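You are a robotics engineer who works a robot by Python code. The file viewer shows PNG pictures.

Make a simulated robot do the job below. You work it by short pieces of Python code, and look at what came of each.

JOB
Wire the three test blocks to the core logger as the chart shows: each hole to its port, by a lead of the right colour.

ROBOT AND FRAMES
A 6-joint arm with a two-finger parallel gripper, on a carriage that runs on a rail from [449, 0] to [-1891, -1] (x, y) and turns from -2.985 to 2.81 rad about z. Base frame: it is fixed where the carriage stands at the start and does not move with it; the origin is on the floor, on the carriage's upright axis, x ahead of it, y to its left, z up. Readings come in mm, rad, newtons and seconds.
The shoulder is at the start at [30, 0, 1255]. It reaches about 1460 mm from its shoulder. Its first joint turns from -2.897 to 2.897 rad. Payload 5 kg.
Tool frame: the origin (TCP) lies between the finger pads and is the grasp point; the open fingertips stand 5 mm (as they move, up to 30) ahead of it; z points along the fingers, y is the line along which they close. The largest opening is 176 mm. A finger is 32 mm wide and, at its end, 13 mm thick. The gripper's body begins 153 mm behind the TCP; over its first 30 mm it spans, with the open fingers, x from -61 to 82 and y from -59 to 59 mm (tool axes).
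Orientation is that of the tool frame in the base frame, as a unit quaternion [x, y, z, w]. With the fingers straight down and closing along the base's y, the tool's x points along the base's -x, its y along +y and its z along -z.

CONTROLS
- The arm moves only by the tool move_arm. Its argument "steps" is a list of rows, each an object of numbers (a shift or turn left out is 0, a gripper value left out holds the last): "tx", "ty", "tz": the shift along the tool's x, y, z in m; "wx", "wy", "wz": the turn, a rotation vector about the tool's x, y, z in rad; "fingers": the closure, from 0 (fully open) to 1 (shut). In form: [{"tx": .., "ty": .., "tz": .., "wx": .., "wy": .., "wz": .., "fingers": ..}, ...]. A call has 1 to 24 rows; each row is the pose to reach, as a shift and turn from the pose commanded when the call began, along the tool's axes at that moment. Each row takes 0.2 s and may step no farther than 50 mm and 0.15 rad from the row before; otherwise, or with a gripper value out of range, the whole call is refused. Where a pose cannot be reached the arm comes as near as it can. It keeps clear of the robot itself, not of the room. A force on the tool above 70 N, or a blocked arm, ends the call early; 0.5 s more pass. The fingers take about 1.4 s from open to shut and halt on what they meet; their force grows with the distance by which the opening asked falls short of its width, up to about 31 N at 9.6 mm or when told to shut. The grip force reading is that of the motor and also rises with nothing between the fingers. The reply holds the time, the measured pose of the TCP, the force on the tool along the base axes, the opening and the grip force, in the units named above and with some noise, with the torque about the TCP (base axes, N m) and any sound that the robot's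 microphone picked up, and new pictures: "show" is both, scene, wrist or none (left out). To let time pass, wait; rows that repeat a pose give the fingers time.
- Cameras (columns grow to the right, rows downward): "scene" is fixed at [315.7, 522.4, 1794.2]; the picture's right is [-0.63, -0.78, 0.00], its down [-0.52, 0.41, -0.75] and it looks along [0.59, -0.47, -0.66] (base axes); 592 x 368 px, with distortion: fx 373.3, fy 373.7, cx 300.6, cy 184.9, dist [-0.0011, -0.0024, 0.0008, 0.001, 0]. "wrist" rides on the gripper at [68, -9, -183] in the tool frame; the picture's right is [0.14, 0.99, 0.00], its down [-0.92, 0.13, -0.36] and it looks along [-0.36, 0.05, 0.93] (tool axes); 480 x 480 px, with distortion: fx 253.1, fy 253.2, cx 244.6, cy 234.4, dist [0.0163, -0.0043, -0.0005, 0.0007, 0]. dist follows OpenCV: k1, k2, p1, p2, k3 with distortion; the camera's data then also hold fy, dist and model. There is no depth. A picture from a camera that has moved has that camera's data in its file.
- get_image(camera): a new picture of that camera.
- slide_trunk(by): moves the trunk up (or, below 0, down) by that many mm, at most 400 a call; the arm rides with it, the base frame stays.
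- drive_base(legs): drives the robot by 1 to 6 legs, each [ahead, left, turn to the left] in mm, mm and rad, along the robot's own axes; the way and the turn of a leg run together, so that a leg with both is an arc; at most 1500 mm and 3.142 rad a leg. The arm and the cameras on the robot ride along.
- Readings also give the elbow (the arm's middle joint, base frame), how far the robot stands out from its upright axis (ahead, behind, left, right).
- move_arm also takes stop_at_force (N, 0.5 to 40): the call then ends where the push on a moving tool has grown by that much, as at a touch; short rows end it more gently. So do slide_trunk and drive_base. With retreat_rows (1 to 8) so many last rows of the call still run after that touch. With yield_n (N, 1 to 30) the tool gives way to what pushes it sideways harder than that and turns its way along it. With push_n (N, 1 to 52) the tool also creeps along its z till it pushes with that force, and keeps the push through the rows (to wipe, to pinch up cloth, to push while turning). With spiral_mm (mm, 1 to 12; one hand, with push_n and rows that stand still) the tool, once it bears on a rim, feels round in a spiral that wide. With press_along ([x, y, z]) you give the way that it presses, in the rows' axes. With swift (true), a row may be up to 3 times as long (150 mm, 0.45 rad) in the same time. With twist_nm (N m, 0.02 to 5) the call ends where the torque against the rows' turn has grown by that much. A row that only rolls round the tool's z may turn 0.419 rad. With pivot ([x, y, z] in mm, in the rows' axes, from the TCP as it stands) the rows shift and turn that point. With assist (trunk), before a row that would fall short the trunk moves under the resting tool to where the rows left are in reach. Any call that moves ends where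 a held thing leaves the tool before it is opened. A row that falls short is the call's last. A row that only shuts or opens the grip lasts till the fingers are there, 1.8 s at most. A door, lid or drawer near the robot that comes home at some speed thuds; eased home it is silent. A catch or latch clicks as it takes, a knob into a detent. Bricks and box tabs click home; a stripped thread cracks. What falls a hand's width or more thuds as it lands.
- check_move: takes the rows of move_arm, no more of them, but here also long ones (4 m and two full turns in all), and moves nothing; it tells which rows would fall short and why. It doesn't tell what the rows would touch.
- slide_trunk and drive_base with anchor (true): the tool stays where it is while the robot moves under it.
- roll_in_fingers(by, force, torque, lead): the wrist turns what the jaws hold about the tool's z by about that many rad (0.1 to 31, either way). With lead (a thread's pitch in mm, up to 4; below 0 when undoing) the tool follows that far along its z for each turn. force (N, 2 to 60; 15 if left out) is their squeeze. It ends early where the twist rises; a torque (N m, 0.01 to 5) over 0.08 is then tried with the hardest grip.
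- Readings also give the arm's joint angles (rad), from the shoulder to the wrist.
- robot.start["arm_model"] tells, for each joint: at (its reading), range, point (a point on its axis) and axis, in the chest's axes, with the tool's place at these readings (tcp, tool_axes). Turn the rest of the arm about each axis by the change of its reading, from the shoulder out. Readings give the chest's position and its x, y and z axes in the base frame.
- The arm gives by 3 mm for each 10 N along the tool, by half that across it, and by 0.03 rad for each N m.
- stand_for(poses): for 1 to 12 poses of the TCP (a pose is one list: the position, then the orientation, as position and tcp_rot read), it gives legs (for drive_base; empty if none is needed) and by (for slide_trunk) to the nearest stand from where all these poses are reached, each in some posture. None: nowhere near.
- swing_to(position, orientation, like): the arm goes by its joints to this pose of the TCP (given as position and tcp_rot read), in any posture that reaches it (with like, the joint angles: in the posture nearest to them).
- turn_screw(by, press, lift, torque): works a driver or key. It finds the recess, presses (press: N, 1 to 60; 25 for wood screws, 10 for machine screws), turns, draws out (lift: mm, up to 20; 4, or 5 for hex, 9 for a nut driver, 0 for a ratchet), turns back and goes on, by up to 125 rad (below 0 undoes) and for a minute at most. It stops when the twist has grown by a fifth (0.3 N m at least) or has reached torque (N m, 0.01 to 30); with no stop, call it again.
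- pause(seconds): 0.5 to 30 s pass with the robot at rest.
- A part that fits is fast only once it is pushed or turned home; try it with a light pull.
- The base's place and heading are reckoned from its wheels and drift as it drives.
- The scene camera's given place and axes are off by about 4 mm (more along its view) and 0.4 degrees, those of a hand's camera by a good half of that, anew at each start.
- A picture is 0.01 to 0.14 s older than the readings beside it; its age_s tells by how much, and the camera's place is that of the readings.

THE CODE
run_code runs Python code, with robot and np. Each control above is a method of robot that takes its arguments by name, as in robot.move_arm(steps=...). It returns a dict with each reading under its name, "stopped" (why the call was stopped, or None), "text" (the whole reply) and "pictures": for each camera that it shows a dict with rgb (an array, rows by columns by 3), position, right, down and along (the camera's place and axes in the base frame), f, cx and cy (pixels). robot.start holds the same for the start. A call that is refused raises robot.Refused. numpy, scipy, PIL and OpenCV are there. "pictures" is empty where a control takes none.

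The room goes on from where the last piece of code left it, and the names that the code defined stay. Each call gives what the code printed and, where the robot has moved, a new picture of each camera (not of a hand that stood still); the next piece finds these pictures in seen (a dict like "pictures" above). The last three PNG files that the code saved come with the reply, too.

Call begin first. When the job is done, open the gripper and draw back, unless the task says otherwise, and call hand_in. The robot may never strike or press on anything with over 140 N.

Request:
begin()

```text
The code runs in /workdir/runs/start0.
time_s: 0.0
position: [439.0, -511.0, 1347.6]
tcp_rot: [0.001, 1.0, 0.0, -0.001]
contact_force: [0.2, -0.8, -0.4]
ft_torque: [0.03, -0.03, 0.02]
gripper_width: 176.0
grip_force: 0.0
joint angles: [0.895, 0.278, 0.0, 1.796, 0.0, 1.068, -0.895]
elbow: [168.8, -172.3, 1866.8]
trunk travel left (down, up): [-222.0, 128.0]
robot x, y, heading: [2.8, -1.5, 0.002]
stands out: [679.0, 2122.0, 356.0, 631.0]
chest position: [0.2, 0.7, 1255.4]
chest axes: [[1.0, 0.0, 0.0], [0.0, 1.0, 0.0], [0.0, 0.0, 1.0]]
at 0 s; pictures: scene, wrist
```

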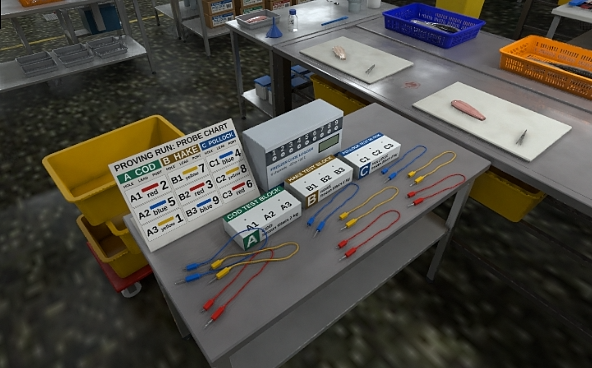

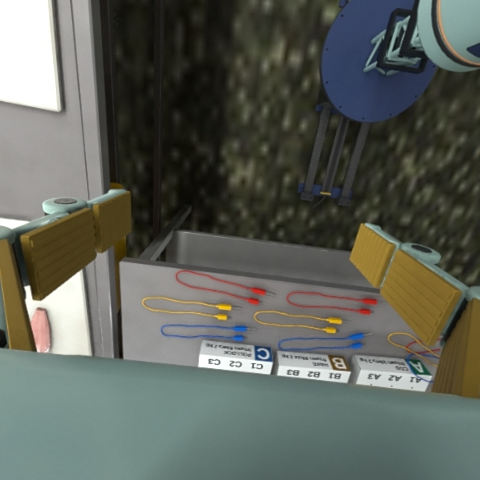

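```python
from PIL import Image
import cv2, json
print(robot.start.keys())
for k,v in robot.start.items():
    if k not in('pictures','text'): print(k,v)
for c,p in robot.start['pictures'].items():
    print(c,{k:v for k,v in p.items() if k!='rgb'})
im=robot.start['pictures']['scene']['rgb']
Image.fromarray(im[80:368,90:500]).resize((410*4,288*4),Image.LANCZOS).save('s.png')
```

```text
dict_keys(['stopped', 'text', 'time_s', 'position', 'tcp_rot', 'contact_force', 'ft_torque', 'gripper_width', 'grip_force', 'joint angles', 'elbow', 'trunk travel left (down, up)', 'robot x, y, heading', 'stands out', 'chest position', 'chest axes', 'pictures', 'arm_model'])
stopped None
time_s 0.0
position [439.0, -511.0, 1347.6]
tcp_rot [0.001, 1.0, 0.0, -0.001]
contact_force [0.2, -0.8, -0.4]
ft_torque [0.03, -0.03, 0.02]
gripper_width 176.0
grip_force 0.0
joint angles [0.895, 0.278, 0.0, 1.796, 0.0, 1.068, -0.895]
elbow [168.8, -172.3, 1866.8]
trunk travel left (down, up) [-222.0, 128.0]
robot x, y, heading [2.8, -1.5, 0.002]
stands out [679.0, 2122.0, 356.0, 631.0]
chest position [0.2, 0.7, 1255.4]
chest axes [[1.0, 0.0, 0.0], [0.0, 1.0, 0.0], [0.0, 0.0, 1.0]]
arm_model {'at': [0.89553, 0.27663, 0.0, 1.79664, 0.0, 1.06814, -0.89553], 'range': [[-2.86234, 2.86234], [-1.46608, 2.05949], [0.0, 0.0], [0.03491, 2.56563], [-2.86234, 2.86234], [-2.00713, 2.00713], [-3.00197, 3.00197]], 'point': [[30.0, 0.0, -178.0], [30.0, 0.0, 0.0], [63.3, -41.6, 187.5], [168.0, -172.3, 612.6], [264.0, -292.2, 579.5], [439.3, -511.0, 425.5], [439.3, -511.0, 355.5]], 'axis': [[0.0, 0.0, -1.0], [0.7805, 0.6252, 0.0], [0.0, 0.0, 0.0], [0.7805, 0.6252, 0.0], [0.5479, -0.684, -0.4817], [0.7805, 0.6252, 0.0], [0.0, -0.0001, -1.0]], 'slides': [False, False, False, False, False, False, False], 'tcp': [439.3, -511.0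, 92.5], 'tool_axes': [[-1.0, 0.0, 0.0], [0.0, 1.0, -0.0001], [0.0, -0.0001, -1.0]]}
scene {'position': array([ 315.7,  522.4, 1794.2]), 'right': array([-0.6255, -0.7802,  0.    ]), 'down': array([-0.5156,  0.4134, -0.7505]), 'along': array([ 0.5856, -0.4695, -0.6608]), 'f': 373.3, 'cx': 300.6, 'cy': 184.9, 'fy': 373.7, 'dist': array([-0.0011, -0.0024,  0.0008,  0.001 ,  0.    ]), 'model': 'radial', 'age_s': 0.113}
wrist {'position': array([ 373.1, -520.8, 1530.6]), 'right': array([-1.386e-01,  9.903e-01,  7.000e-04]), 'down': array([0.923 , 0.129 , 0.3627]), 'along': array([ 0.3591,  0.0509, -0.9319]), 'f': 253.1, 'cx': 244.6, 'cy': 234.4, 'fy': 253.2, 'dist': array([ 0.0163, -0.0043, -0.0005,  0.0007,  0.    ]), 'model': 'radial', 'age_s': 0.026}
at 0 s; pictures: s.png
```

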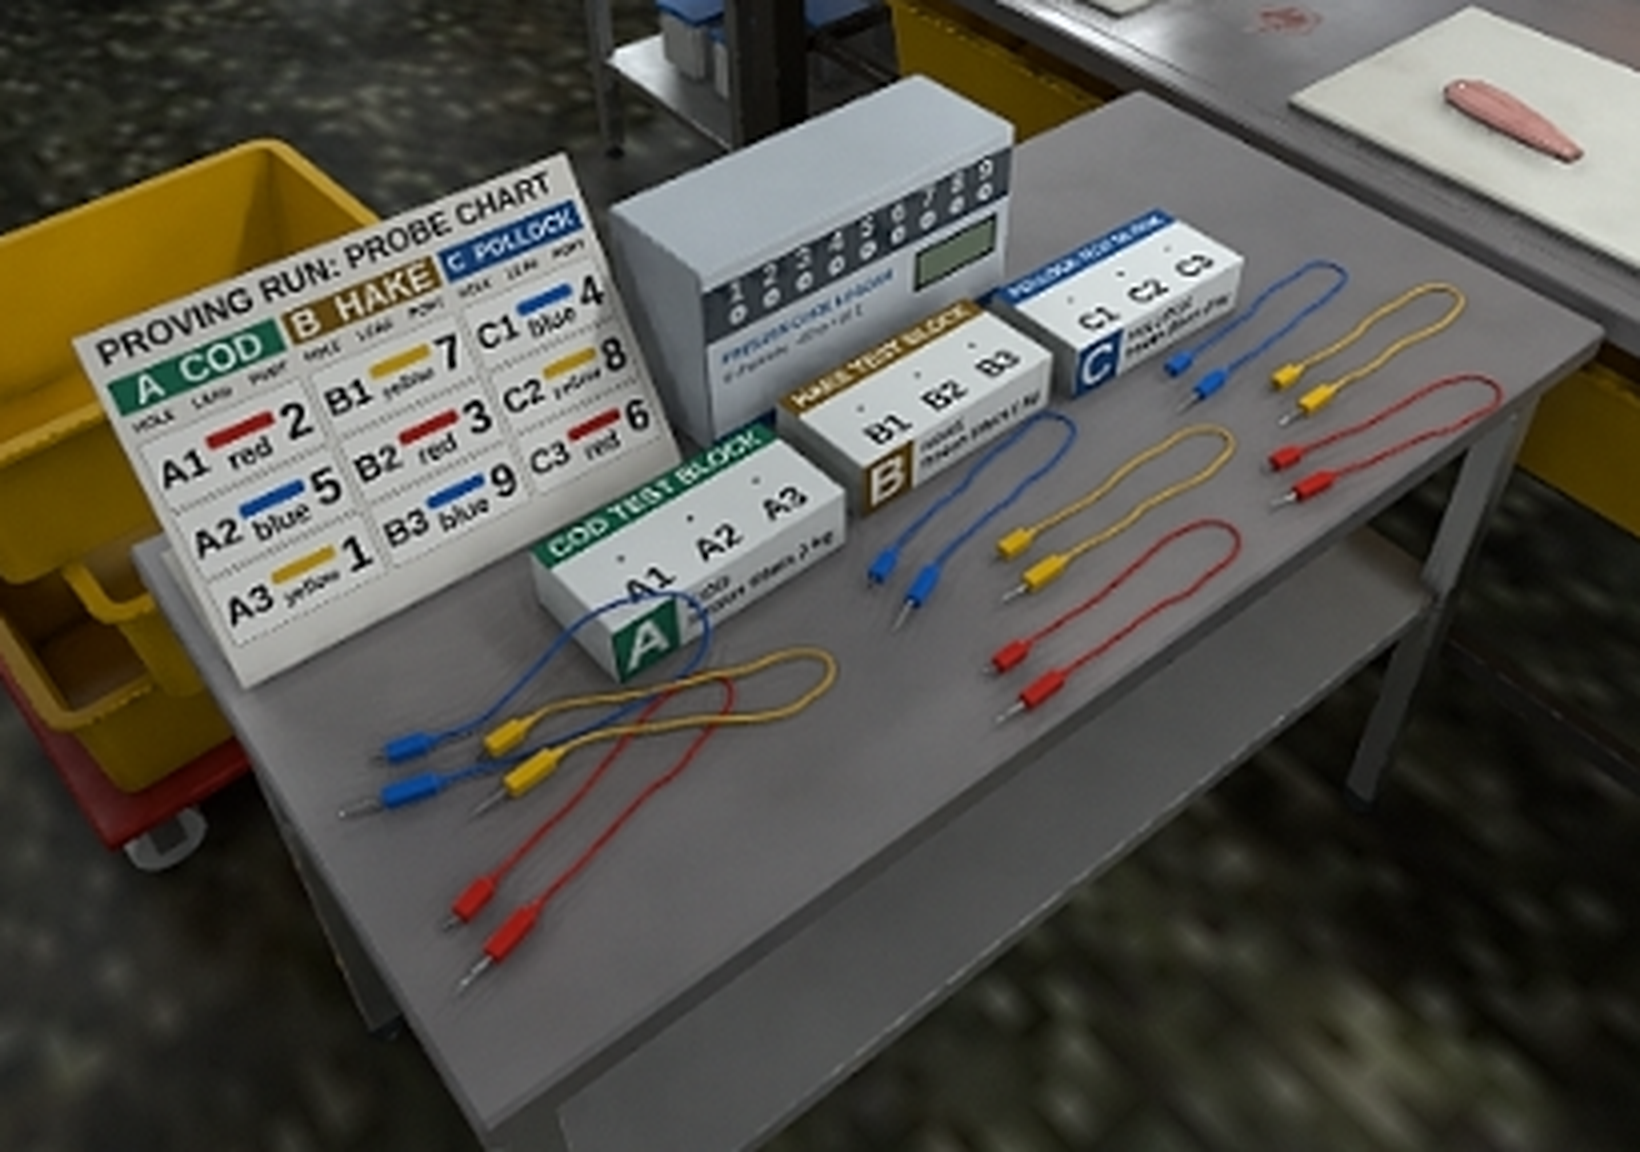

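```python
from scipy.spatial.transform import Rotation as Rot
import time
def ray(p,uv):
    K=np.array([[p['f'],0,p['cx']],[0,p.get('fy',p['f']),p['cy']],[0,0,1.]])
    x=cv2.undistortPoints(np.array([[uv]],float),K,np.array(p['dist'],float))[0,0]
    d=x[0]*np.array(p['right'])+x[1]*np.array(p['down'])+np.array(p['along'])
    return np.array(p['position'],float),d/np.linalg.norm(d)
def proj(p,X):
    X=np.atleast_2d(np.array(X,float))-p['position']
    c=np.stack([X@p['right'],X@p['down'],X@p['along']],1)
    K=np.array([[p['f'],0,p['cx']],[0,p.get('fy',p['f']),p['cy']],[0,0,1.]])
    u=cv2.projectPoints(c,np.zeros(3),np.zeros(3),K,np.array(p['dist'],float))[0][:,0]
    return u if len(u)>1 else u[0]
def tri(obs):
    A=np.zeros((3,3));b=np.zeros(3)
    for p,uv in obs:
        o,d=ray(p,uv);M=np.eye(3)-np.outer(d,d);A+=M;b+=M@o
    X=np.linalg.solve(A,b)
    return X,[np.round(proj(p,X)-uv,1) for p,uv in obs]
def onz(p,uv,z):
    o,d=ray(p,uv);return o+d*(z-o[2])/d[2]
np.set_printoptions(precision=2,suppress=True,linewidth=160)
S0=robot.start['pictures']['scene'];W0=robot.start['pictures']['wrist']
print(tri([(S0,(490.7,162)),(W0,(120,261))]))
print(tri([(S0,(90+1312/4,80+485/4)),(W0,(259,292))]))
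print(tri([(S0,(90+1043/4,80+688/4)),(W0,(369,301))]))
X,_=tri([(S0,(490.7,162)),(W0,(120,261))]);z=X[2]
for n,uv in dict(FL=(485,1125),FR=(1603,328),BR=(1140,92),BL=(135,550),Afl=(620,682),Bfl=(865,515),Cfl=(1080,400),chartL=(248,686),redp=(510,935),bluep=(410,792)).items():
    print(n,onz(S0,(90+uv[0]/4,80+uv[1]/4),z))
```

```text
(array([ 771.46, -840.54,  853.87]), [array([0.2, 0.3]), array([-0.2,  0.5])])
(array([ 810.33, -413.65,  863.92]), [array([-0.4, -0.7]), array([ 0.2, -0.8])])
(array([798.13, -65.46, 860.18]), [array([-0.3, -0.6]), array([ 0.1, -0.6])])
FL [771.81 441.36 853.87]
FR [ 773.09 -842.08  853.87]
BR [1403.38 -833.5   853.87]
BL [1400.12  440.53  853.87]
Afl [1013.73  189.37  853.87]
Bfl [1036.5   -81.22  853.87]
Cfl [1027.69 -342.92  853.87]
chartL [1195.06  421.98  853.87]
redp [875.33 365.77 853.87]
bluep [1023.87  366.69  853.87]
at 0 s; pictures: none, as the robot has not moved
```

```python
class G: pass
g=G(); g.last=robot.start; g.fing=0.0; g.log=[]
def pose(r=None):
    r=r or g.last
    return np.array(r['position'],float),Rot.from_quat(r['tcp_rot']).as_matrix()
g.cp,g.cR=pose()
def Rz(a): return Rot.from_euler('z',a,degrees=True).as_matrix()
def Ry(a): return Rot.from_euler('y',a,degrees=True).as_matrix()
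def Rx(a): return Rot.from_euler('x',a,degrees=True).as_matrix()
R0=np.diag([-1.,1,-1])
def ori(yaw=0,tilt=0):
    # tilt>0: fingers lean away from the camera side (towards +x at yaw 0)
    return Rz(yaw)@Ry(-tilt)@R0
def rows_to(p0,Ra,way,step=40,astep=0.12):
    out=[];pp,RR=p0,Ra
    for p1,R1 in way:
        p1=np.array(p1,float)
        rv=Rot.from_matrix(RR.T@R1).as_rotvec()
        n=max(1,int(np.ceil(max(np.linalg.norm(p1-pp)/step,np.linalg.norm(rv)/astep))))
        for i in range(1,n+1):
            out.append((pp+(p1-pp)*i/n,RR@Rot.from_rotvec(rv*i/n).as_matrix()))
        pp,RR=p1,R1
    return out
def mkrows(ps,p0,Ra,f=None):
    rows=[]
    for p,R in ps:
        t=Ra.T@(p-p0)/1000;w=Rot.from_matrix(Ra.T@R).as_rotvec()
        d=dict(tx=float(t[0]),ty=float(t[1]),tz=float(t[2]),wx=float(w[0]),wy=float(w[1]),wz=float(w[2]))
        if f is not None:d['fingers']=float(f)
        rows.append(d)
    return rows
def brief(r):
    return f"t={r['time_s']} p={r['position']} F={r['contact_force']} T={r['ft_torque']} w={r['gripper_width']} gf={r['grip_force']} stop={r['stopped']}"
def path(way,step=40,astep=0.12,f=None,hold=0,verbose=False,**kw):
    ps=rows_to(g.cp,g.cR,way,step,astep)
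    ps+= [ps[-1]]*hold
    for i in range(0,len(ps),24):
        ch=ps[i:i+24]
        r=robot.move_arm(steps=mkrows(ch,g.cp,g.cR,f),**kw)
        g.last=r
        if verbose: print(r['text'])
        if r['stopped']:
            g.cp,g.cR=pose(r);print('STOP',brief(r));return r
        g.cp,g.cR=ch[-1]
    return r
def go(p,R=None,**kw):
    return path([(p,g.cR if R is None else R)],**kw)
def check(way):
    ps=[(np.array(p,float),R) for p,R in way]
    return robot.check_move(steps=mkrows(ps,g.cp,g.cR))['text']
def shot(cam='wrist'):
    r=robot.get_image(camera=cam);p=r['pictures'][cam]
    p=dict(p);p['read']={k:v for k,v in r.items() if k!='pictures'}
    return p
def save(p,name,box=None,k=2):
    im=p['rgb'] if isinstance(p,dict) else p
    if box is not None:
        x0,y0,x1,y1=[int(v) for v in box];im=im[y0:y1,x0:x1]
    Image.fromarray(im).resize((im.shape[1]*k,im.shape[0]*k),Image.BICUBIC).save(name)
r=robot.drive_base(legs=[[250,0,0]]);print(r['text']);g.last=r;g.cp,g.cR=pose(r)
print(check([([900,-150,1250],ori(0,15))]))
```

```text
time_s: 2.1
position: [688.7, -512.4, 1347.9]
tcp_rot: [0.002, 1.0, 0.0, -0.001]
contact_force: [0.3, -0.1, -0.1]
ft_torque: [0.0, 0.05, 0.0]
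gripper_width: 176.0
grip_force: 0.0
joint angles: [0.895, 0.278, 0.0, 1.796, 0.0, 1.068, -0.895]
elbow: [415.8, -174.8, 1866.7]
trunk travel left (down, up): [-222.0, 128.0]
robot x, y, heading: [245.5, -0.7, -0.002]
stands out: [507.0, 2371.0, 356.0, 631.0]
chest position: [249.4, -1.2, 1255.6]
chest axes: [[1.0, -0.0016, 0.0], [0.0016, 1.0, 0.0], [0.0, 0.0, 1.0]]
every row is in reach
at 2 s; pictures: scene, wrist
```

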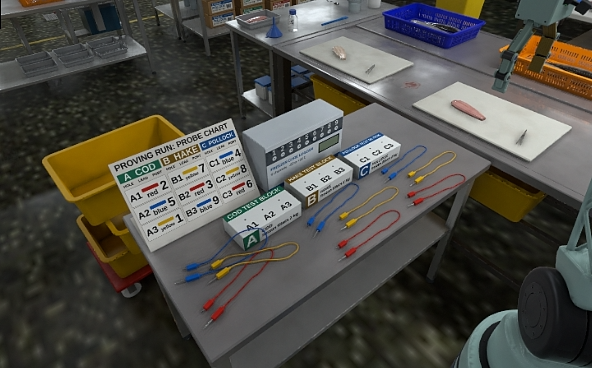

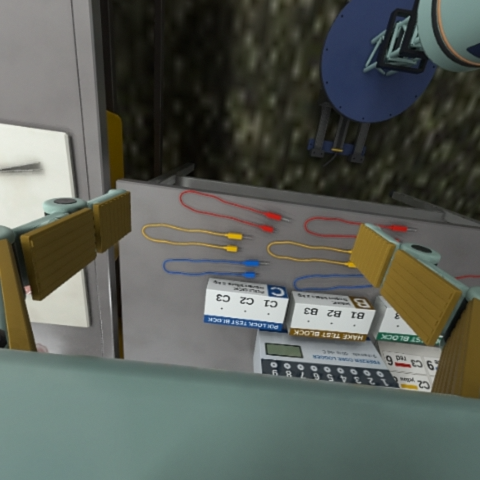

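```python
r=go([1000,-200,1120],ori(0,20));print(r['text'])
V={}
V['a']=shot()
def saveR(p,name,box=None,k=2):
    im=p['rgb'] if isinstance(p,dict) else p
    if box is not None:
        x0,y0,x1,y1=[int(v) for v in box];im=im[y0:y1,x0:x1]
    Image.fromarray(im[::-1,::-1]).resize((im.shape[1]*k,im.shape[0]*k),Image.BICUBIC).save(name)
saveR(V['a'],'a.png',k=3)
print({k:v for k,v in V['a'].items() if k!='rgb'})
```

```text
time_s: 5.1
position: [996.9, -201.8, 1120.1]
tcp_rot: [0.002, 0.985, -0.006, 0.172]
contact_force: [-0.6, -0.1, 0.1]
ft_torque: [0.05, -0.04, 0.01]
gripper_width: 176.0
grip_force: 0.0
joint angles: [0.312, 0.494, 0.0, 2.084, 0.386, 0.251, -0.672]
elbow: [608.5, -108.4, 1806.4]
joints allow a turn about the tool's z of: [3.665, -2.269]
trunk travel left (down, up): [-222.0, 128.0]
robot x, y, heading: [250.0, -0.2, 0.002]
stands out: [765.0, 2372.0, 355.0, 318.0]
chest position: [249.7, -1.5, 1255.6]
chest axes: [[1.0, -0.0017, 0.0002], [0.0017, 1.0, 0.0003], [-0.0002, -0.0003, 1.0]]
{'position': array([ 872.5, -208.1, 1268.9]), 'right': array([-0.13,  0.99, -0.06]), 'down': array([0.75, 0.13, 0.65]), 'along': array([ 0.65,  0.04, -0.76]), 'f': 253.1, 'cx': 244.6, 'cy': 234.4, 'fy': 253.2, 'dist': array([ 0.02, -0.  , -0.  ,  0.  ,  0.  ]), 'model': 'radial', 'age_s': 0.022, 'read': {'stopped': None, 'text': 'taken', 'taken': ''}}
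at 5 s; pictures: scene, wrist, a.png
```

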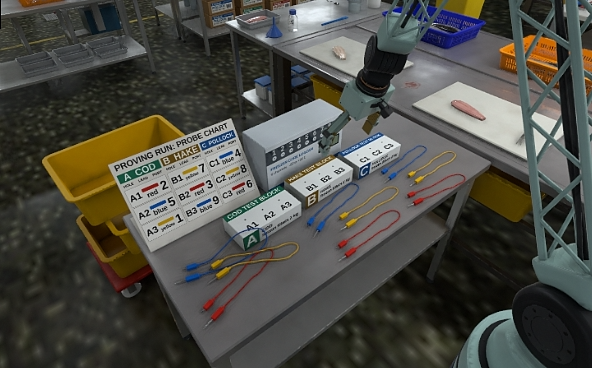

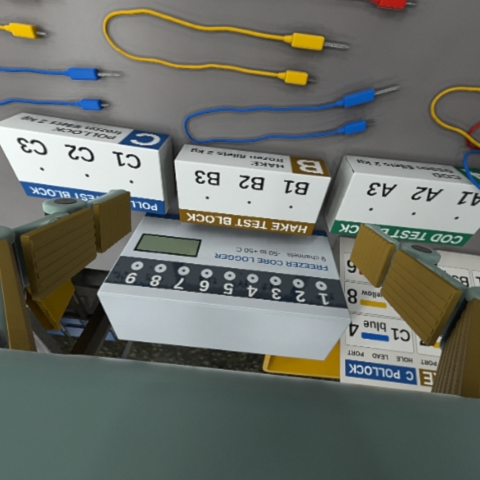

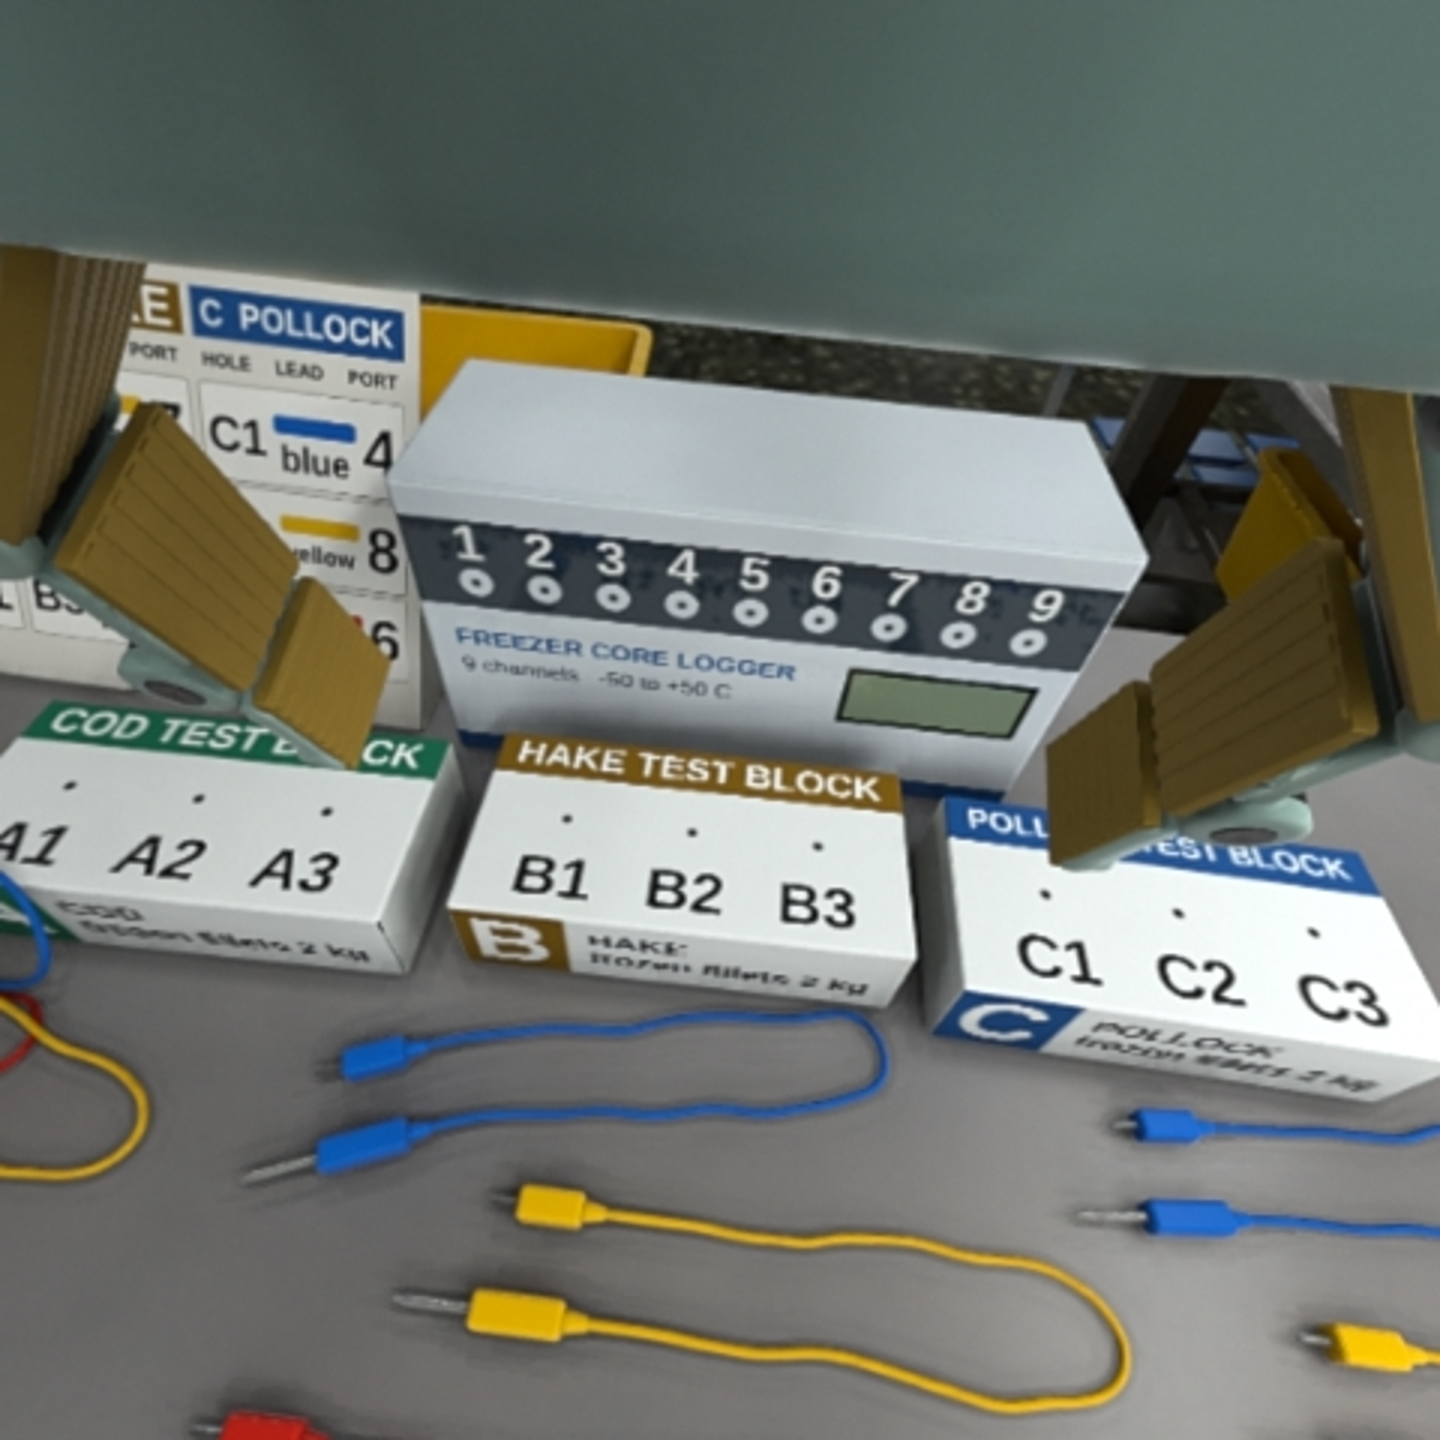

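```python
for i in range(3):
    r=robot.pause(seconds=0.5);print(brief(r),r['tcp_rot'],r['robot x, y, heading'])
    p=shot();print(np.array2string(p['position'],precision=3),np.array2string(p['along'],precision=5))
views=dict(b=([1050,-330,1040],ori(0,15)),c=([1050,-150,1040],ori(0,15)),d=([1050,60,1060],ori(0,10)),e=([1040,60,1080],ori(-40,20)),f=([1040,-330,1080],ori(40,20)))
for k,(p,R) in views.items():
    r=go(p,R,hold=2);V[k]=shot();print(k,brief(r),r['joint angles'])
def mosaic(ims,name,n=3,k=1):
    ims=[(i['rgb'][::-1,::-1] if isinstance(i,dict) else i) for i in ims]
    while len(ims)%n: ims.append(np.zeros_like(ims[0]))
    M=np.vstack([np.hstack(ims[i:i+n]) for i in range(0,len(ims),n)])
    Image.fromarray(M).resize((int(M.shape[1]*k),int(M.shape[0]*k)),Image.BICUBIC).save(name)
mosaic([V[k] for k in 'abcdef'],'m.png',k=1.3)
```

```text
t=5.6 p=[996.6, -200.9, 1119.1] F=[0.5, -0.2, 0.0] T=[-0.05, -0.01, -0.02] w=176.0 gf=0.1 stop=None [-0.003, 0.985, -0.001, 0.175] [250.1, -0.2, 0.002]
[ 872.  -209.8 1267.8] [ 0.6575  0.0513 -0.7517]
t=6.1 p=[996.7, -201.0, 1119.1] F=[0.4, -1.0, -0.7] T=[0.01, 0.0, 0.03] w=176.0 gf=0.1 stop=None [-0.003, 0.985, -0.001, 0.175] [250.1, -0.2, 0.002]
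[ 872.1 -210.1 1267.8] [ 0.6578  0.0517 -0.7515]
t=6.6 p=[996.7, -201.0, 1119.1] F=[0.7, 0.4, -1.0] T=[-0.01, -0.04, 0.01] w=176.0 gf=0.2 stop=None [-0.003, 0.985, -0.001, 0.175] [250.1, -0.2, 0.002]
[ 872.1 -210.1 1267.8] [ 0.6578  0.0517 -0.7515]
b t=8.2 p=[1049.7, -327.1, 1040.7] F=[0.1, 0.5, 0.4] T=[0.01, 0.02, 0.01] w=176.0 gf=0.0 stop=None [0.445, 0.7, 0.0, 1.833, 0.307, 0.389, -0.719]
c t=9.9 p=[1051.7, -146.1, 1039.5] F=[-0.5, 0.2, 0.8] T=[-0.04, 0.01, 0.0] w=176.0 gf=0.1 stop=None [0.208, 0.646, 0.0, 1.976, 0.197, 0.269, -0.393]
d t=11.7 p=[1049.5, 61.1, 1060.1] F=[0.1, 0.4, 0.0] T=[-0.07, -0.02, -0.05] w=176.0 gf=0.0 stop=None [-0.089, 0.627, 0.0, 1.929, -0.044, 0.415, 0.124]
e t=13.7 p=[1037.7, 62.2, 1081.4] F=[-0.7, 0.2, 0.5] T=[0.0, 0.03, 0.03] w=176.0 gf=0.1 stop=None [-0.199, 0.588, 0.0, 2.0, -0.709, 0.419, 1.525]
f t=17.4 p=[1039.5, -328.8, 1079.5] F=[0.2, -0.5, -0.8] T=[0.01, 0.0, 0.01] w=176.0 gf=0.1 stop=None [0.538, 0.691, 0.0, 1.759, 0.567, 0.649, -1.689]
at 17 s; pictures: scene, wrist, m.png
```

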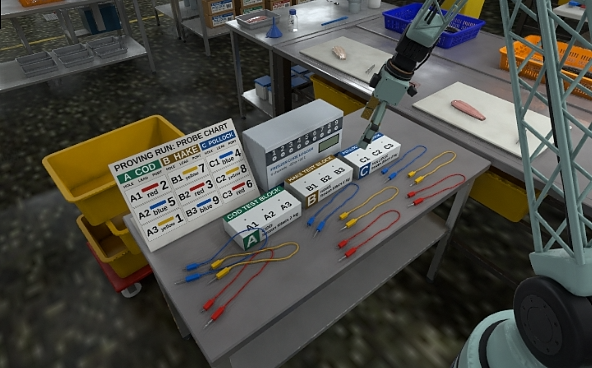

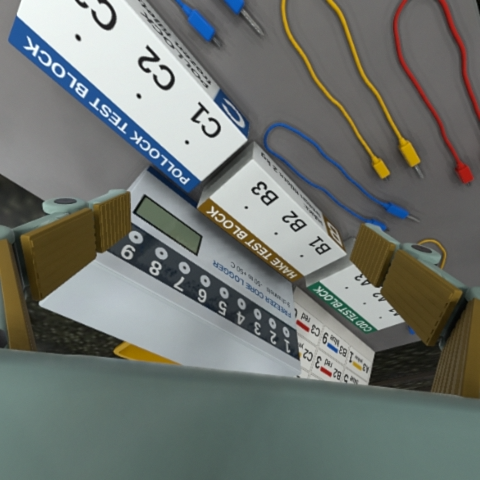

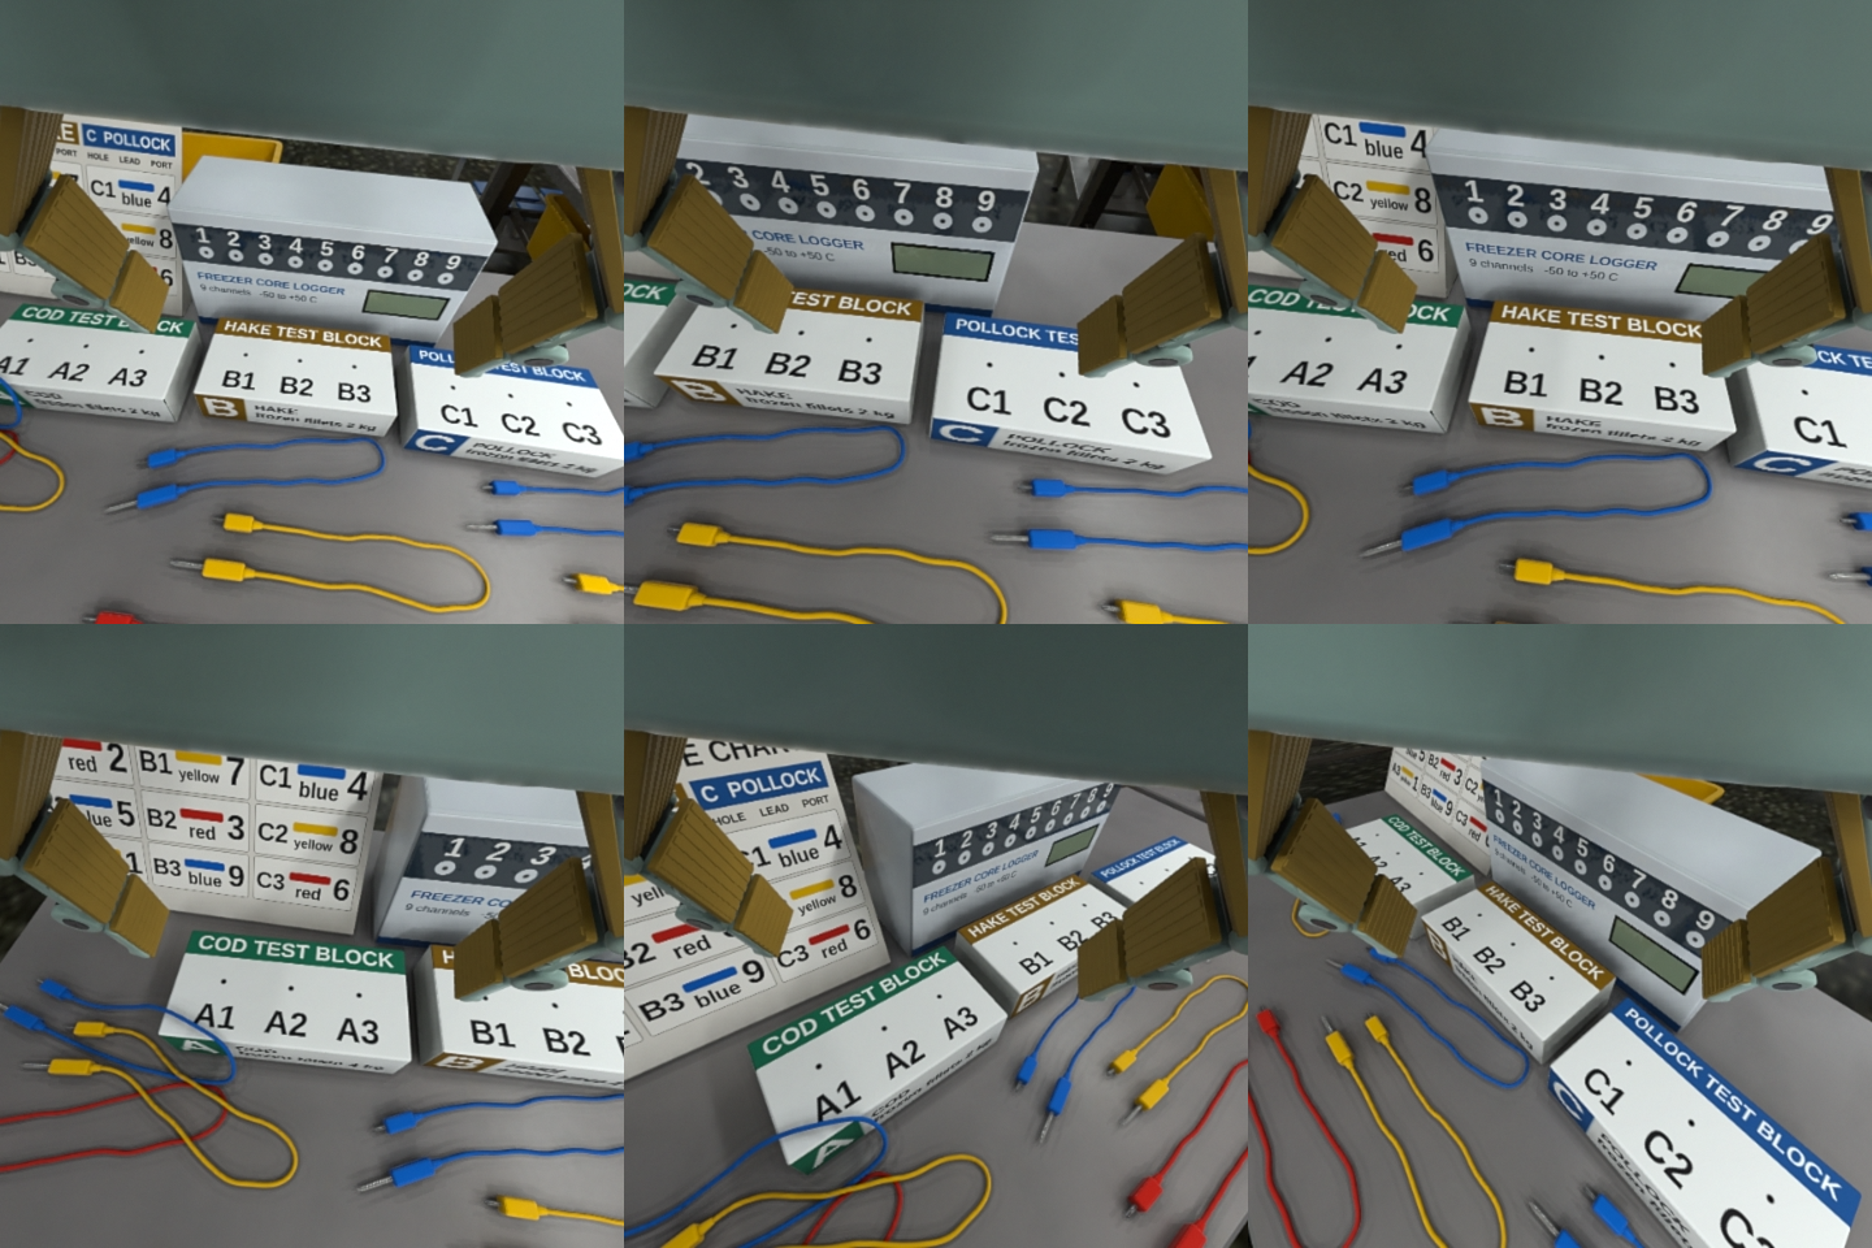

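```python
from scipy.optimize import least_squares
from scipy import ndimage as ndi
def unrot(X,Y,k): return np.array([479-((X+.5)/k-.5),479-((Y+.5)/k-.5)])
def mos(X,Y): 
    c=int(X//624);r_=int(Y//624);return 'abcdef'[r_*3+c],unrot(X-624*c,Y-624*r_,1.3)
init={'A1':[(30,341),(224,981),(819,1066)],'A2':[(86,346),(291,988),(884,1028),(1328,339)],'A3':[(141,351),(360,994),(939,996),(1399,346)],
'B1':[(245,355),(734,326),(1531,349),(485,1009),(1016,943),(1479,914)],'B2':[(299,361),(802,333),(1601,357),(1052,922),(1513,943)],'B3':[(354,367),(869,339),(1672,364),(1085,904),(1551,978)],
'C1':[(453,387),(989,364),(1804,392),(1628,1062)],'C2':[(510,396),(1062,374),(1691,1122)],'C3':[(569,404),(1136,384),(1770,1198)],
1:[(206,252),(1478,215),(449,868),(938,866),(1500,817)],2:[(235,255),(1517,219),(488,873),(964,856),(1517,828)],3:[(265,259),(749,201),(1556,223),(527,876),(988,847),(1536,840)],
4:[(295,262),(788,205),(1596,227),(1011,838),(1557,854)],5:[(325,266),(826,209),(1636,231),(1033,831),(1580,868)],6:[(355,269),(865,213),(1677,235),(1053,823),(1605,884)],
7:[(385,272),(904,217),(1718,240),(1072,817),(1632,901)],8:[(415,275),(943,221),(1759,244),(1662,919)],9:[(445,278),(982,225),(1695,939)]}
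def gray(p): return p['rgb'].astype(float).mean(2)
def darkspot(p,uv,r=2.5):
    I=ndi.gaussian_filter(gray(p),0.6);u,v=np.round(uv).astype(int)
    s=I[v-2:v+3,u-2:u+3];j,i=np.unravel_index(s.argmin(),s.shape);c=np.array([u-2+i,v-2+j],float)
    I=gray(p);yy,xx=np.mgrid[0:480,0:480]
    u,v=c.astype(int);sl=(slice(max(v-6,0),v+7),slice(max(u-6,0),u+7))
    X,Y,J=xx[sl],yy[sl],I[sl]
    for _ in range(6):
        d=np.hypot(X-c[0],Y-c[1]);bg=np.percentile(J[(d<r+1.5)],80)
        w=np.clip(bg-J-0.15*(bg-J[d<2].min()),0,None)*np.clip(r+.5-d,0,1)
        c=np.array([(w*X).sum(),(w*Y).sum()])/w.sum()
    return c
def ringspot(p,uv):
    # centroid of the filled bright ring
    I=gray(p);u,v=np.round(uv).astype(int);h=13;k=6
    sub=cv2.getRectSubPix(I.astype(np.float32),(2*h+1,2*h+1),(float(u),float(v)))
    B=cv2.resize(sub,None,fx=k,fy=k,interpolation=cv2.INTER_CUBIC)
    th=(np.percentile(sub[h-6:h+7,h-6:h+7],92)+np.percentile(sub,25))/2
    m=ndi.binary_fill_holes(B>th);m=ndi.binary_opening(m,iterations=8);L,n=ndi.label(m);l=L[h*k+k//2,h*k+k//2]
    if l==0:return None
    cy,cx=ndi.center_of_mass(L==l)
    return np.array([u-h+(cx+.5)/k-.5,v-h+(cy+.5)/k-.5])
obs=[]
for n,l in init.items():
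    for X,Y in l:
        k,uv=mos(X,Y)
        c=darkspot(V[k],uv,3) if isinstance(n,str) else ringspot(V[k],uv)
        if c is None or np.linalg.norm(c-uv)>2.5: print('skip',n,k,uv,c);continue
        obs.append((n,k,c))
names=list(init)
def corr(p,x):
    R=np.stack([p['right'],p['down'],p['along']],1)
    U,_,Vt=np.linalg.svd(R);R=U@Vt
    q=dict(p);q['position']=np.array(p['position'])+R@x[:3];R2=R@Rot.from_rotvec(x[3:6]/1000).as_matrix()
    q['right'],q['down'],q['along']=R2.T;return q
X0=np.array([tri([(V[k],c) for m,k,c in obs if m==n])[0] for n in names])
def res(x):
    P={k:corr(V[k],x[:6]) for k in V};X=x[6:].reshape(-1,3)
    return np.concatenate([proj(P[k],X[names.index(n)])-c for n,k,c in obs]+[x[:3]/2.5*.3,x[3:6]/4*.3])
x0=np.r_[np.zeros(6),X0.ravel()];print('rms0',res(x0).std())
s=least_squares(res,x0,loss='soft_l1',f_scale=.5);print('rms',res(s.x).std(),s.x[:6])
for n,X,Xo in zip(names,s.x[6:].reshape(-1,3),X0):print(n,X,Xo)
rr=res(s.x)[:-6].reshape(-1,2)
for k in V: print(k,np.mean([e for e,o in zip(rr,obs) if o[1]==k],0),np.std([e for e,o in zip(rr,obs) if o[1]==k],0))
```

```text
skip 1 d [133.73 291.42] [137.1  291.85]
skip 2 d [103.73 287.58] [106.11 288.82]
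skip 6 e [149.12 326.04] [151.68 324.41]
skip 7 e [134.5  330.65] None
rms0 0.7950930179758654
rms 0.6294919536407362 [ 0.54  3.94  0.9  -1.25 -0.07 -4.1 ]
A1 [1083.5   146.13  918.34] [1081.37  147.29  914.45]
A2 [1086.68   76.67  917.9 ] [1084.2    77.25  914.41]
A3 [1089.98    7.12  917.47] [1087.2     7.17  914.  ]
B1 [1107.21 -121.21  916.55] [1103.08 -121.94  912.53]
B2 [1109.8  -191.27  917.12] [1107.77 -192.06  912.44]
B3 [1112.5  -260.99  917.12] [1110.28 -262.35  912.24]
C1 [1102.85 -383.71  917.57] [1100.26 -386.06  912.72]
C2 [1103.39 -453.43  917.36] [1102.17 -457.15  909.92]
C3 [1103.56 -522.99  917.71] [1102.44 -528.22  909.48]
1 [1196.25  -55.19 1001.67] [1195.88  -55.69  997.27]
2 [1197.61  -93.01 1001.62] [1197.06  -93.86  997.24]
3 [1199.06 -130.45 1001.35] [1196.94 -132.03  998.09]
4 [1199.88 -168.63 1001.71] [1198.65 -169.92  997.76]
5 [1201.11 -206.6  1001.77] [1199.7  -208.18  997.79]
6 [1202.3  -244.41 1001.94] [1201.02 -246.24  998.02]
7 [1203.36 -282.19 1002.1 ] [1201.9  -284.3   998.14]
8 [1204.68 -320.03 1002.06] [1202.98 -322.42  998.13]
9 [1206.56 -357.94 1001.54] [1206.19 -360.57  996.52]
a [-0.05 -0.06] [0.09 0.11]
b [-0.14  0.03] [0.12 0.06]
c [ 0.12 -0.04] [0.1 0.1]
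d [-0.72  1.39] [0.5  3.04]
e [ 0.17 -0.02] [0.16 0.13]
f [0.1  0.12] [0.06 0.13]
at 17 s; pictures: none, as the robot has not moved
```

```python
obs=[o for o,e in zip(obs,rr) if np.linalg.norm(e)<1]
views=dict(g=([1030,-330,1020],ori(85,10)),h=([900,-560,1000],ori(30,0)),i=([900,-200,1000],ori(0,0)),j=([950,230,1020],ori(-30,0)),k=([1040,100,1040],ori(-90,0)),l=([1080,-130,1020],ori(-90,-25)))
for k,(p,R) in views.items():
    r=go(p,R,hold=2);V[k]=shot();print(k,brief(r),r['joint angles'])
mosaic([V[k] for k in 'ghijkl'],'m.png',k=1.3)
```

```text
g t=19.6 p=[1029.7, -329.1, 1019.2] F=[0.8, 0.2, 0.1] T=[0.04, 0.01, 0.0] w=176.0 gf=0.0 stop=None [0.478, 0.803, 0.0, 1.627, 0.23, 0.794, -2.14]
h t=22.1 p=[899.2, -561.5, 1001.0] F=[-0.3, 0.3, 0.7] T=[-0.01, -0.06, -0.02] w=176.0 gf=0.1 stop=None [0.735, 0.813, 0.0, 1.639, 0.002, 0.689, -1.264]
i t=24.6 p=[900.5, -201.1, 1001.2] F=[-0.2, -0.5, 0.7] T=[0.02, -0.01, 0.0] w=176.0 gf=0.0 stop=None [0.311, 0.642, 0.0, 2.096, -0.002, 0.401, -0.314]
j t=27.3 p=[950.0, 234.5, 1018.7] F=[-0.2, 0.2, -0.5] T=[-0.02, -0.04, 0.02] w=176.0 gf=0.0 stop=None [-0.34, 0.667, 0.0, 1.958, -0.01, 0.517, 0.869]
k t=29.7 p=[1038.1, 100.6, 1041.1] F=[-0.1, 0.8, 0.4] T=[-0.01, -0.01, 0.01] w=176.0 gf=0.0 stop=None [-0.133, 0.695, 0.0, 1.813, 0.002, 0.632, 1.698]
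l t=31.5 p=[1078.9, -127.5, 1020.6] F=[-0.1, -0.4, 0.1] T=[-0.03, -0.03, 0.01] w=176.0 gf=0.1 stop=None [0.323, 0.831, 0.0, 1.628, 0.538, 0.901, 0.86]
at 32 s; pictures: scene, wrist, m.png
```

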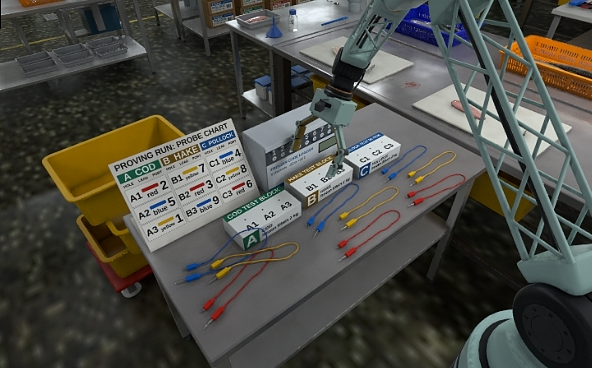

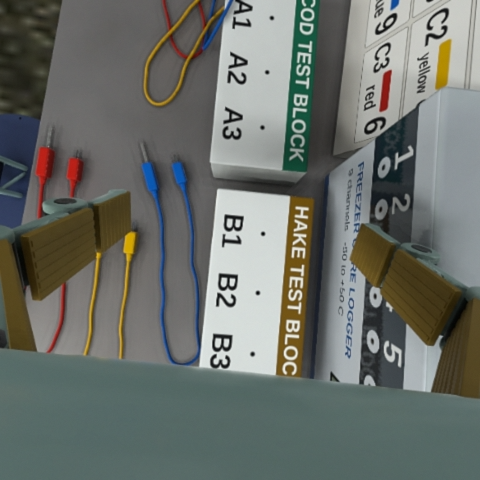

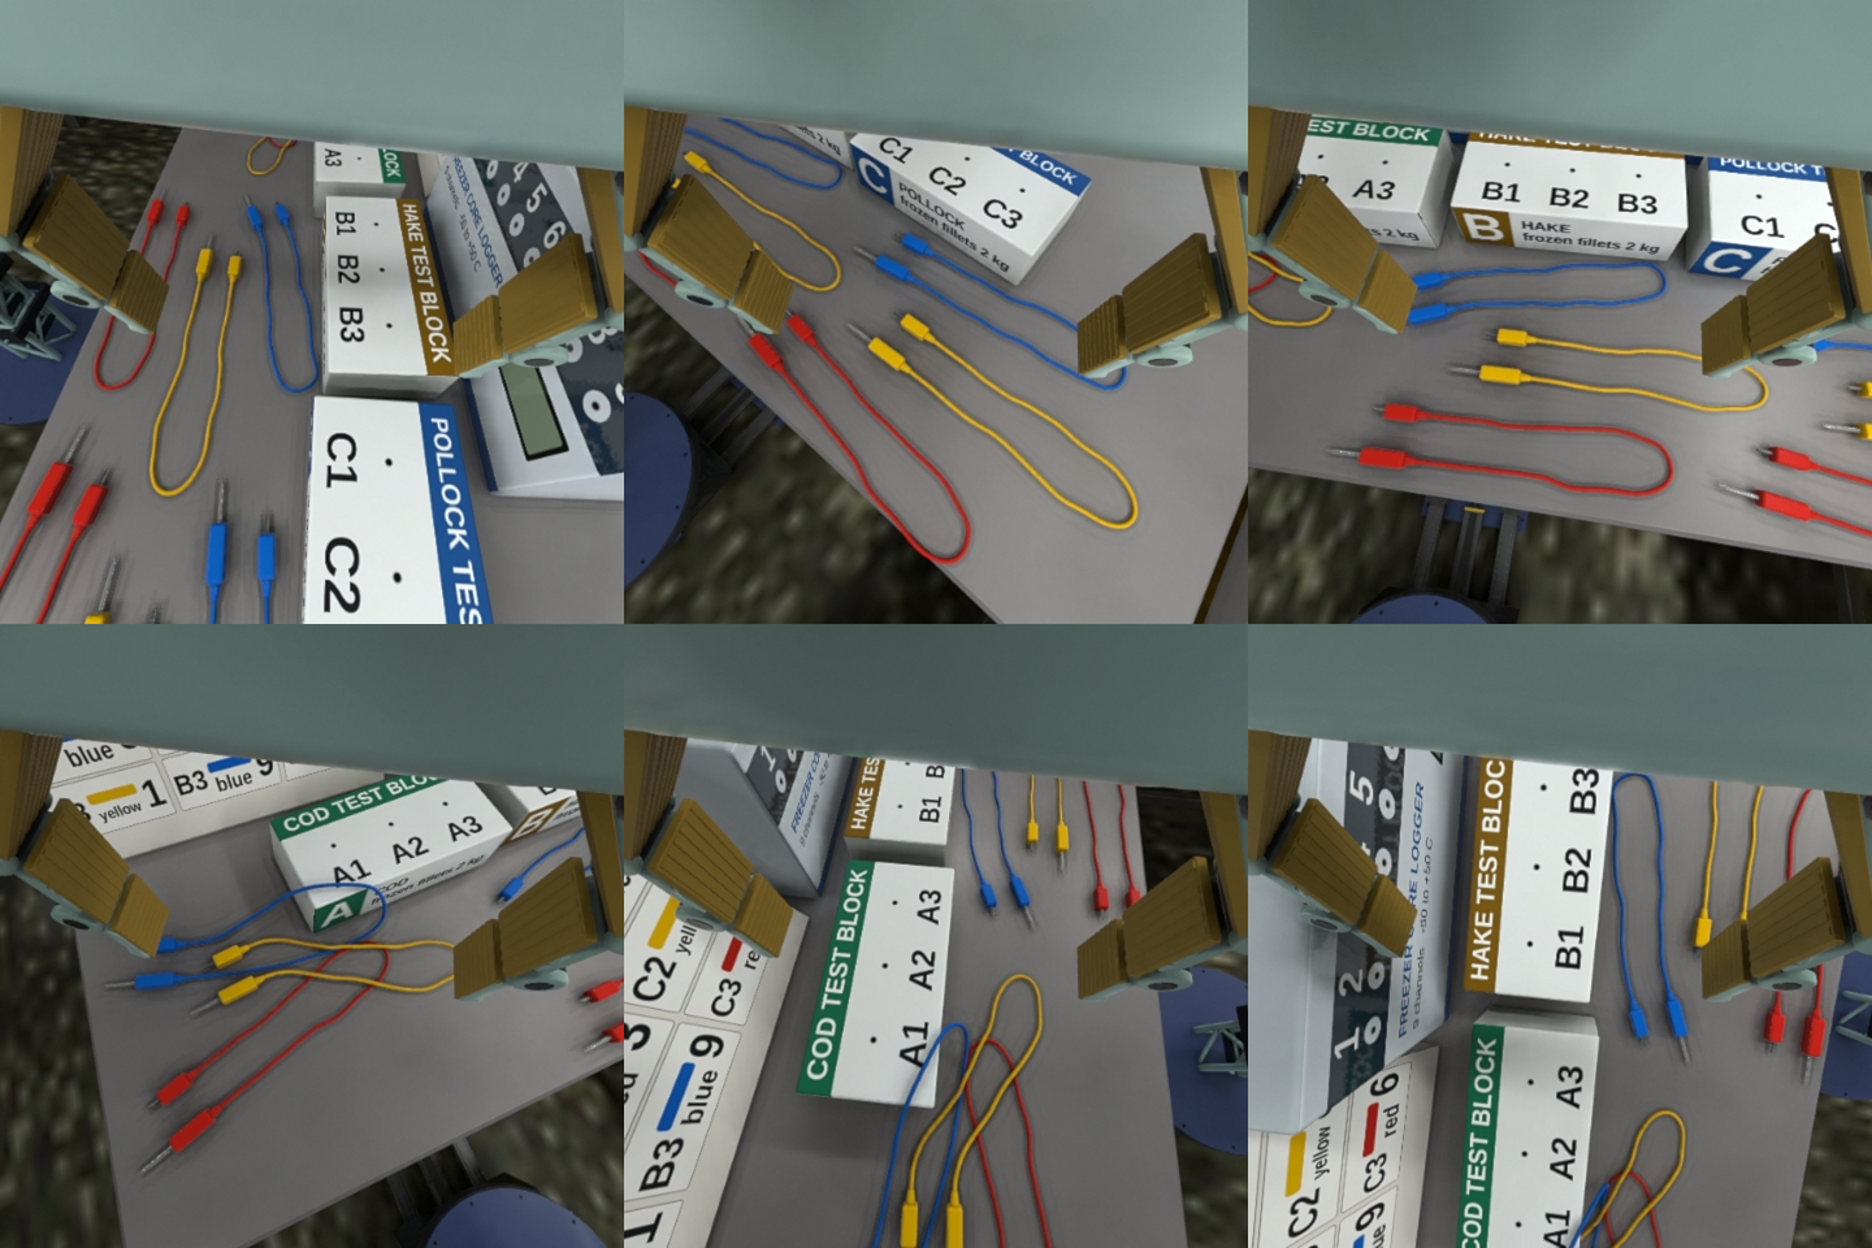

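```python
init2={'A1':[(333,846),(873,1040),(1518,1224)],'A2':[(391,824),(885,966),(1525,1153),(1320,157)],'A3':[(446,804),(894,904),(1531,1082),(1385,162)],
'B1':[(376,224),(1507,165),(901,806),(1530,944)],'B2':[(382,269),(1572,170),(1536,868)],'B3':[(389,325),(1639,176),(1543,787)],'C1':[(389,462),(1759,196)],'C2':[(397,577),(967,159)],'C3':[(1022,190)],
9:[(596,405)],1:[(1373,1030)],2:[(1378,975)]}
for n,l in init2.items():
    for X,Y in l:
        k,uv=mos(X,Y);k='ghijkl'['abcdef'.index(k)]
        c=darkspot(V[k],uv,3.5)
        if c is None or np.linalg.norm(c-uv)>2.5: print('skip',n,k,uv,c);continue
        obs.append((n,k,c))
s=least_squares(res,s.x,loss='soft_l1',f_scale=.3);print('rms',res(s.x).std(),s.x[:6])
rr=res(s.x)[:-6].reshape(-1,2)
obs=[o for o,e in zip(obs,rr) if np.linalg.norm(e)<1]
s=least_squares(res,s.x,loss='soft_l1',f_scale=.3);print('rms',res(s.x).std(),s.x[:6])
rr=res(s.x)[:-6].reshape(-1,2)
for k in V: print(k,np.mean([e for e,o in zip(rr,obs) if o[1]==k],0),np.std([e for e,o in zip(rr,obs) if o[1]==k],0))
CAL=s.x[:6].copy();H={n:X for n,X in zip(names,s.x[6:].reshape(-1,3))}
for n in H:print(n,H[n])
cov=np.linalg.inv(s.jac.T@s.jac)*0.15**2;print(np.sqrt(np.diag(cov))[:9])
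```

```text
rms 0.39068732175959814 [ 1.46  0.27  1.56 -2.52 -2.59 -2.2 ]
rms 0.3238991822301603 [ 1.13  0.52  1.76 -1.54 -1.5  -3.21]
a [-0.09 -0.12] [0.09 0.15]
b [-0.59 -0.05] [0.27 0.11]
c [ 0.08 -0.01] [0.21 0.12]
d [0.03 0.33] [0.05 0.17]
e [ 0.04 -0.01] [0.21 0.14]
f [0.57 0.07] [0.17 0.14]
g [-0.13 -0.02] [0.08 0.12]
numpy/_core/fromnumeric.py:3860: RuntimeWarning: Mean of empty slice.
  return _methods._mean(a, axis=axis, dtype=dtype,
numpy/_core/_methods.py:144: RuntimeWarning: invalid value encountered in scalar divide
  ret = ret.dtype.type(ret / rcount)
numpy/_core/_methods.py:222: RuntimeWarning: Degrees of freedom <= 0 for slice
  ret = _var(a, axis=axis, dtype=dtype, out=out, ddof=ddof,
numpy/_core/_methods.py:180: RuntimeWarning: invalid value encountered in divide
  arrmean = um.true_divide(arrmean, div, out=arrmean,
numpy/_core/_methods.py:214: RuntimeWarning: invalid value encountered in scalar divide
  ret = ret.dtype.type(ret / rcount)
h nan nan
i [0.18 0.49] [0.11 0.13]
j [-0.84 -0.53] [0.24 0.05]
k [-1.03  0.19] [0. 0.]
l [ 0.16 -0.03] [0.22 0.04]
A1 [1083.37  147.67  913.05]
A2 [1085.75   77.33  913.19]
A3 [1088.78    7.33  913.13]
B1 [1105.75 -121.6   913.25]
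B2 [1108.34 -191.58  913.31]
B3 [1110.92 -261.53  913.43]
C1 [1101.03 -384.59  913.97]
C2 [1101.58 -454.43  913.7 ]
C3 [1102.69 -525.1   912.79]
1 [1195.28  -55.17  997.93]
2 [1196.58  -93.08  997.92]
3 [1197.58 -130.96  998.22]
4 [1199.16 -169.01  998.05]
5 [1200.34 -207.16  998.12]
6 [1201.53 -245.12  998.31]
7 [1202.42 -283.08  998.56]
8 [1203.66 -321.07  998.58]
9 [1203.97 -358.42  998.79]
[0.17 0.18 0.19 0.5  0.48 0.26 0.23 0.17 0.25]
at 32 s; pictures: none, as the robot has not moved
```

```python
_shot=shot
def shot(cam='wrist'):
    p=_shot(cam)
    if cam!='wrist':return p
    q=corr(p,CAL);q['raw']={k:p[k] for k in('position','right','down','along')}
    return q
VC={k:corr(V[k],CAL) for k in V}
def grip(f,n=2,**kw):
    r=robot.move_arm(steps=[dict(fingers=float(f))]*n,**kw);g.last=r;g.fing=f
    if r['stopped']:print('STOP',r['text'])
    return r
path([([980,-100,1080],ori(-60,0)),([860,90,1000],ori(0,0))])
ims=[]
for f in (0.5,0.7,0.8,0.9,1.0):
    r=grip(f);print(f,brief(r));ims.append(shot())
mosaic(ims,'m.png',k=1.3)
```

```text
0.5 t=36.3 p=[857.5, 90.5, 1001.6] F=[-0.2, -1.0, 0.3] T=[0.02, 0.02, -0.02] w=87.4 gf=0.1 stop=None
0.7 t=37.3 p=[857.5, 90.6, 1001.6] F=[-0.1, 0.0, -0.2] T=[0.0, 0.01, -0.01] w=52.4 gf=0.1 stop=None
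0.8 t=38.3 p=[857.5, 90.5, 1001.6] F=[0.2, 0.4, 1.0] T=[-0.02, 0.0, -0.01] w=35.4 gf=0.1 stop=None
0.9 t=39.3 p=[857.5, 90.5, 1001.6] F=[-0.1, 0.1, -0.5] T=[0.03, 0.0, -0.04] w=17.2 gf=0.0 stop=None
1.0 t=40.3 p=[857.5, 90.5, 1001.6] F=[0.5, 0.2, -0.3] T=[-0.04, 0.01, 0.02] w=0.0 gf=23.8 stop=None
at 40 s; pictures: scene, wrist, m.png
```

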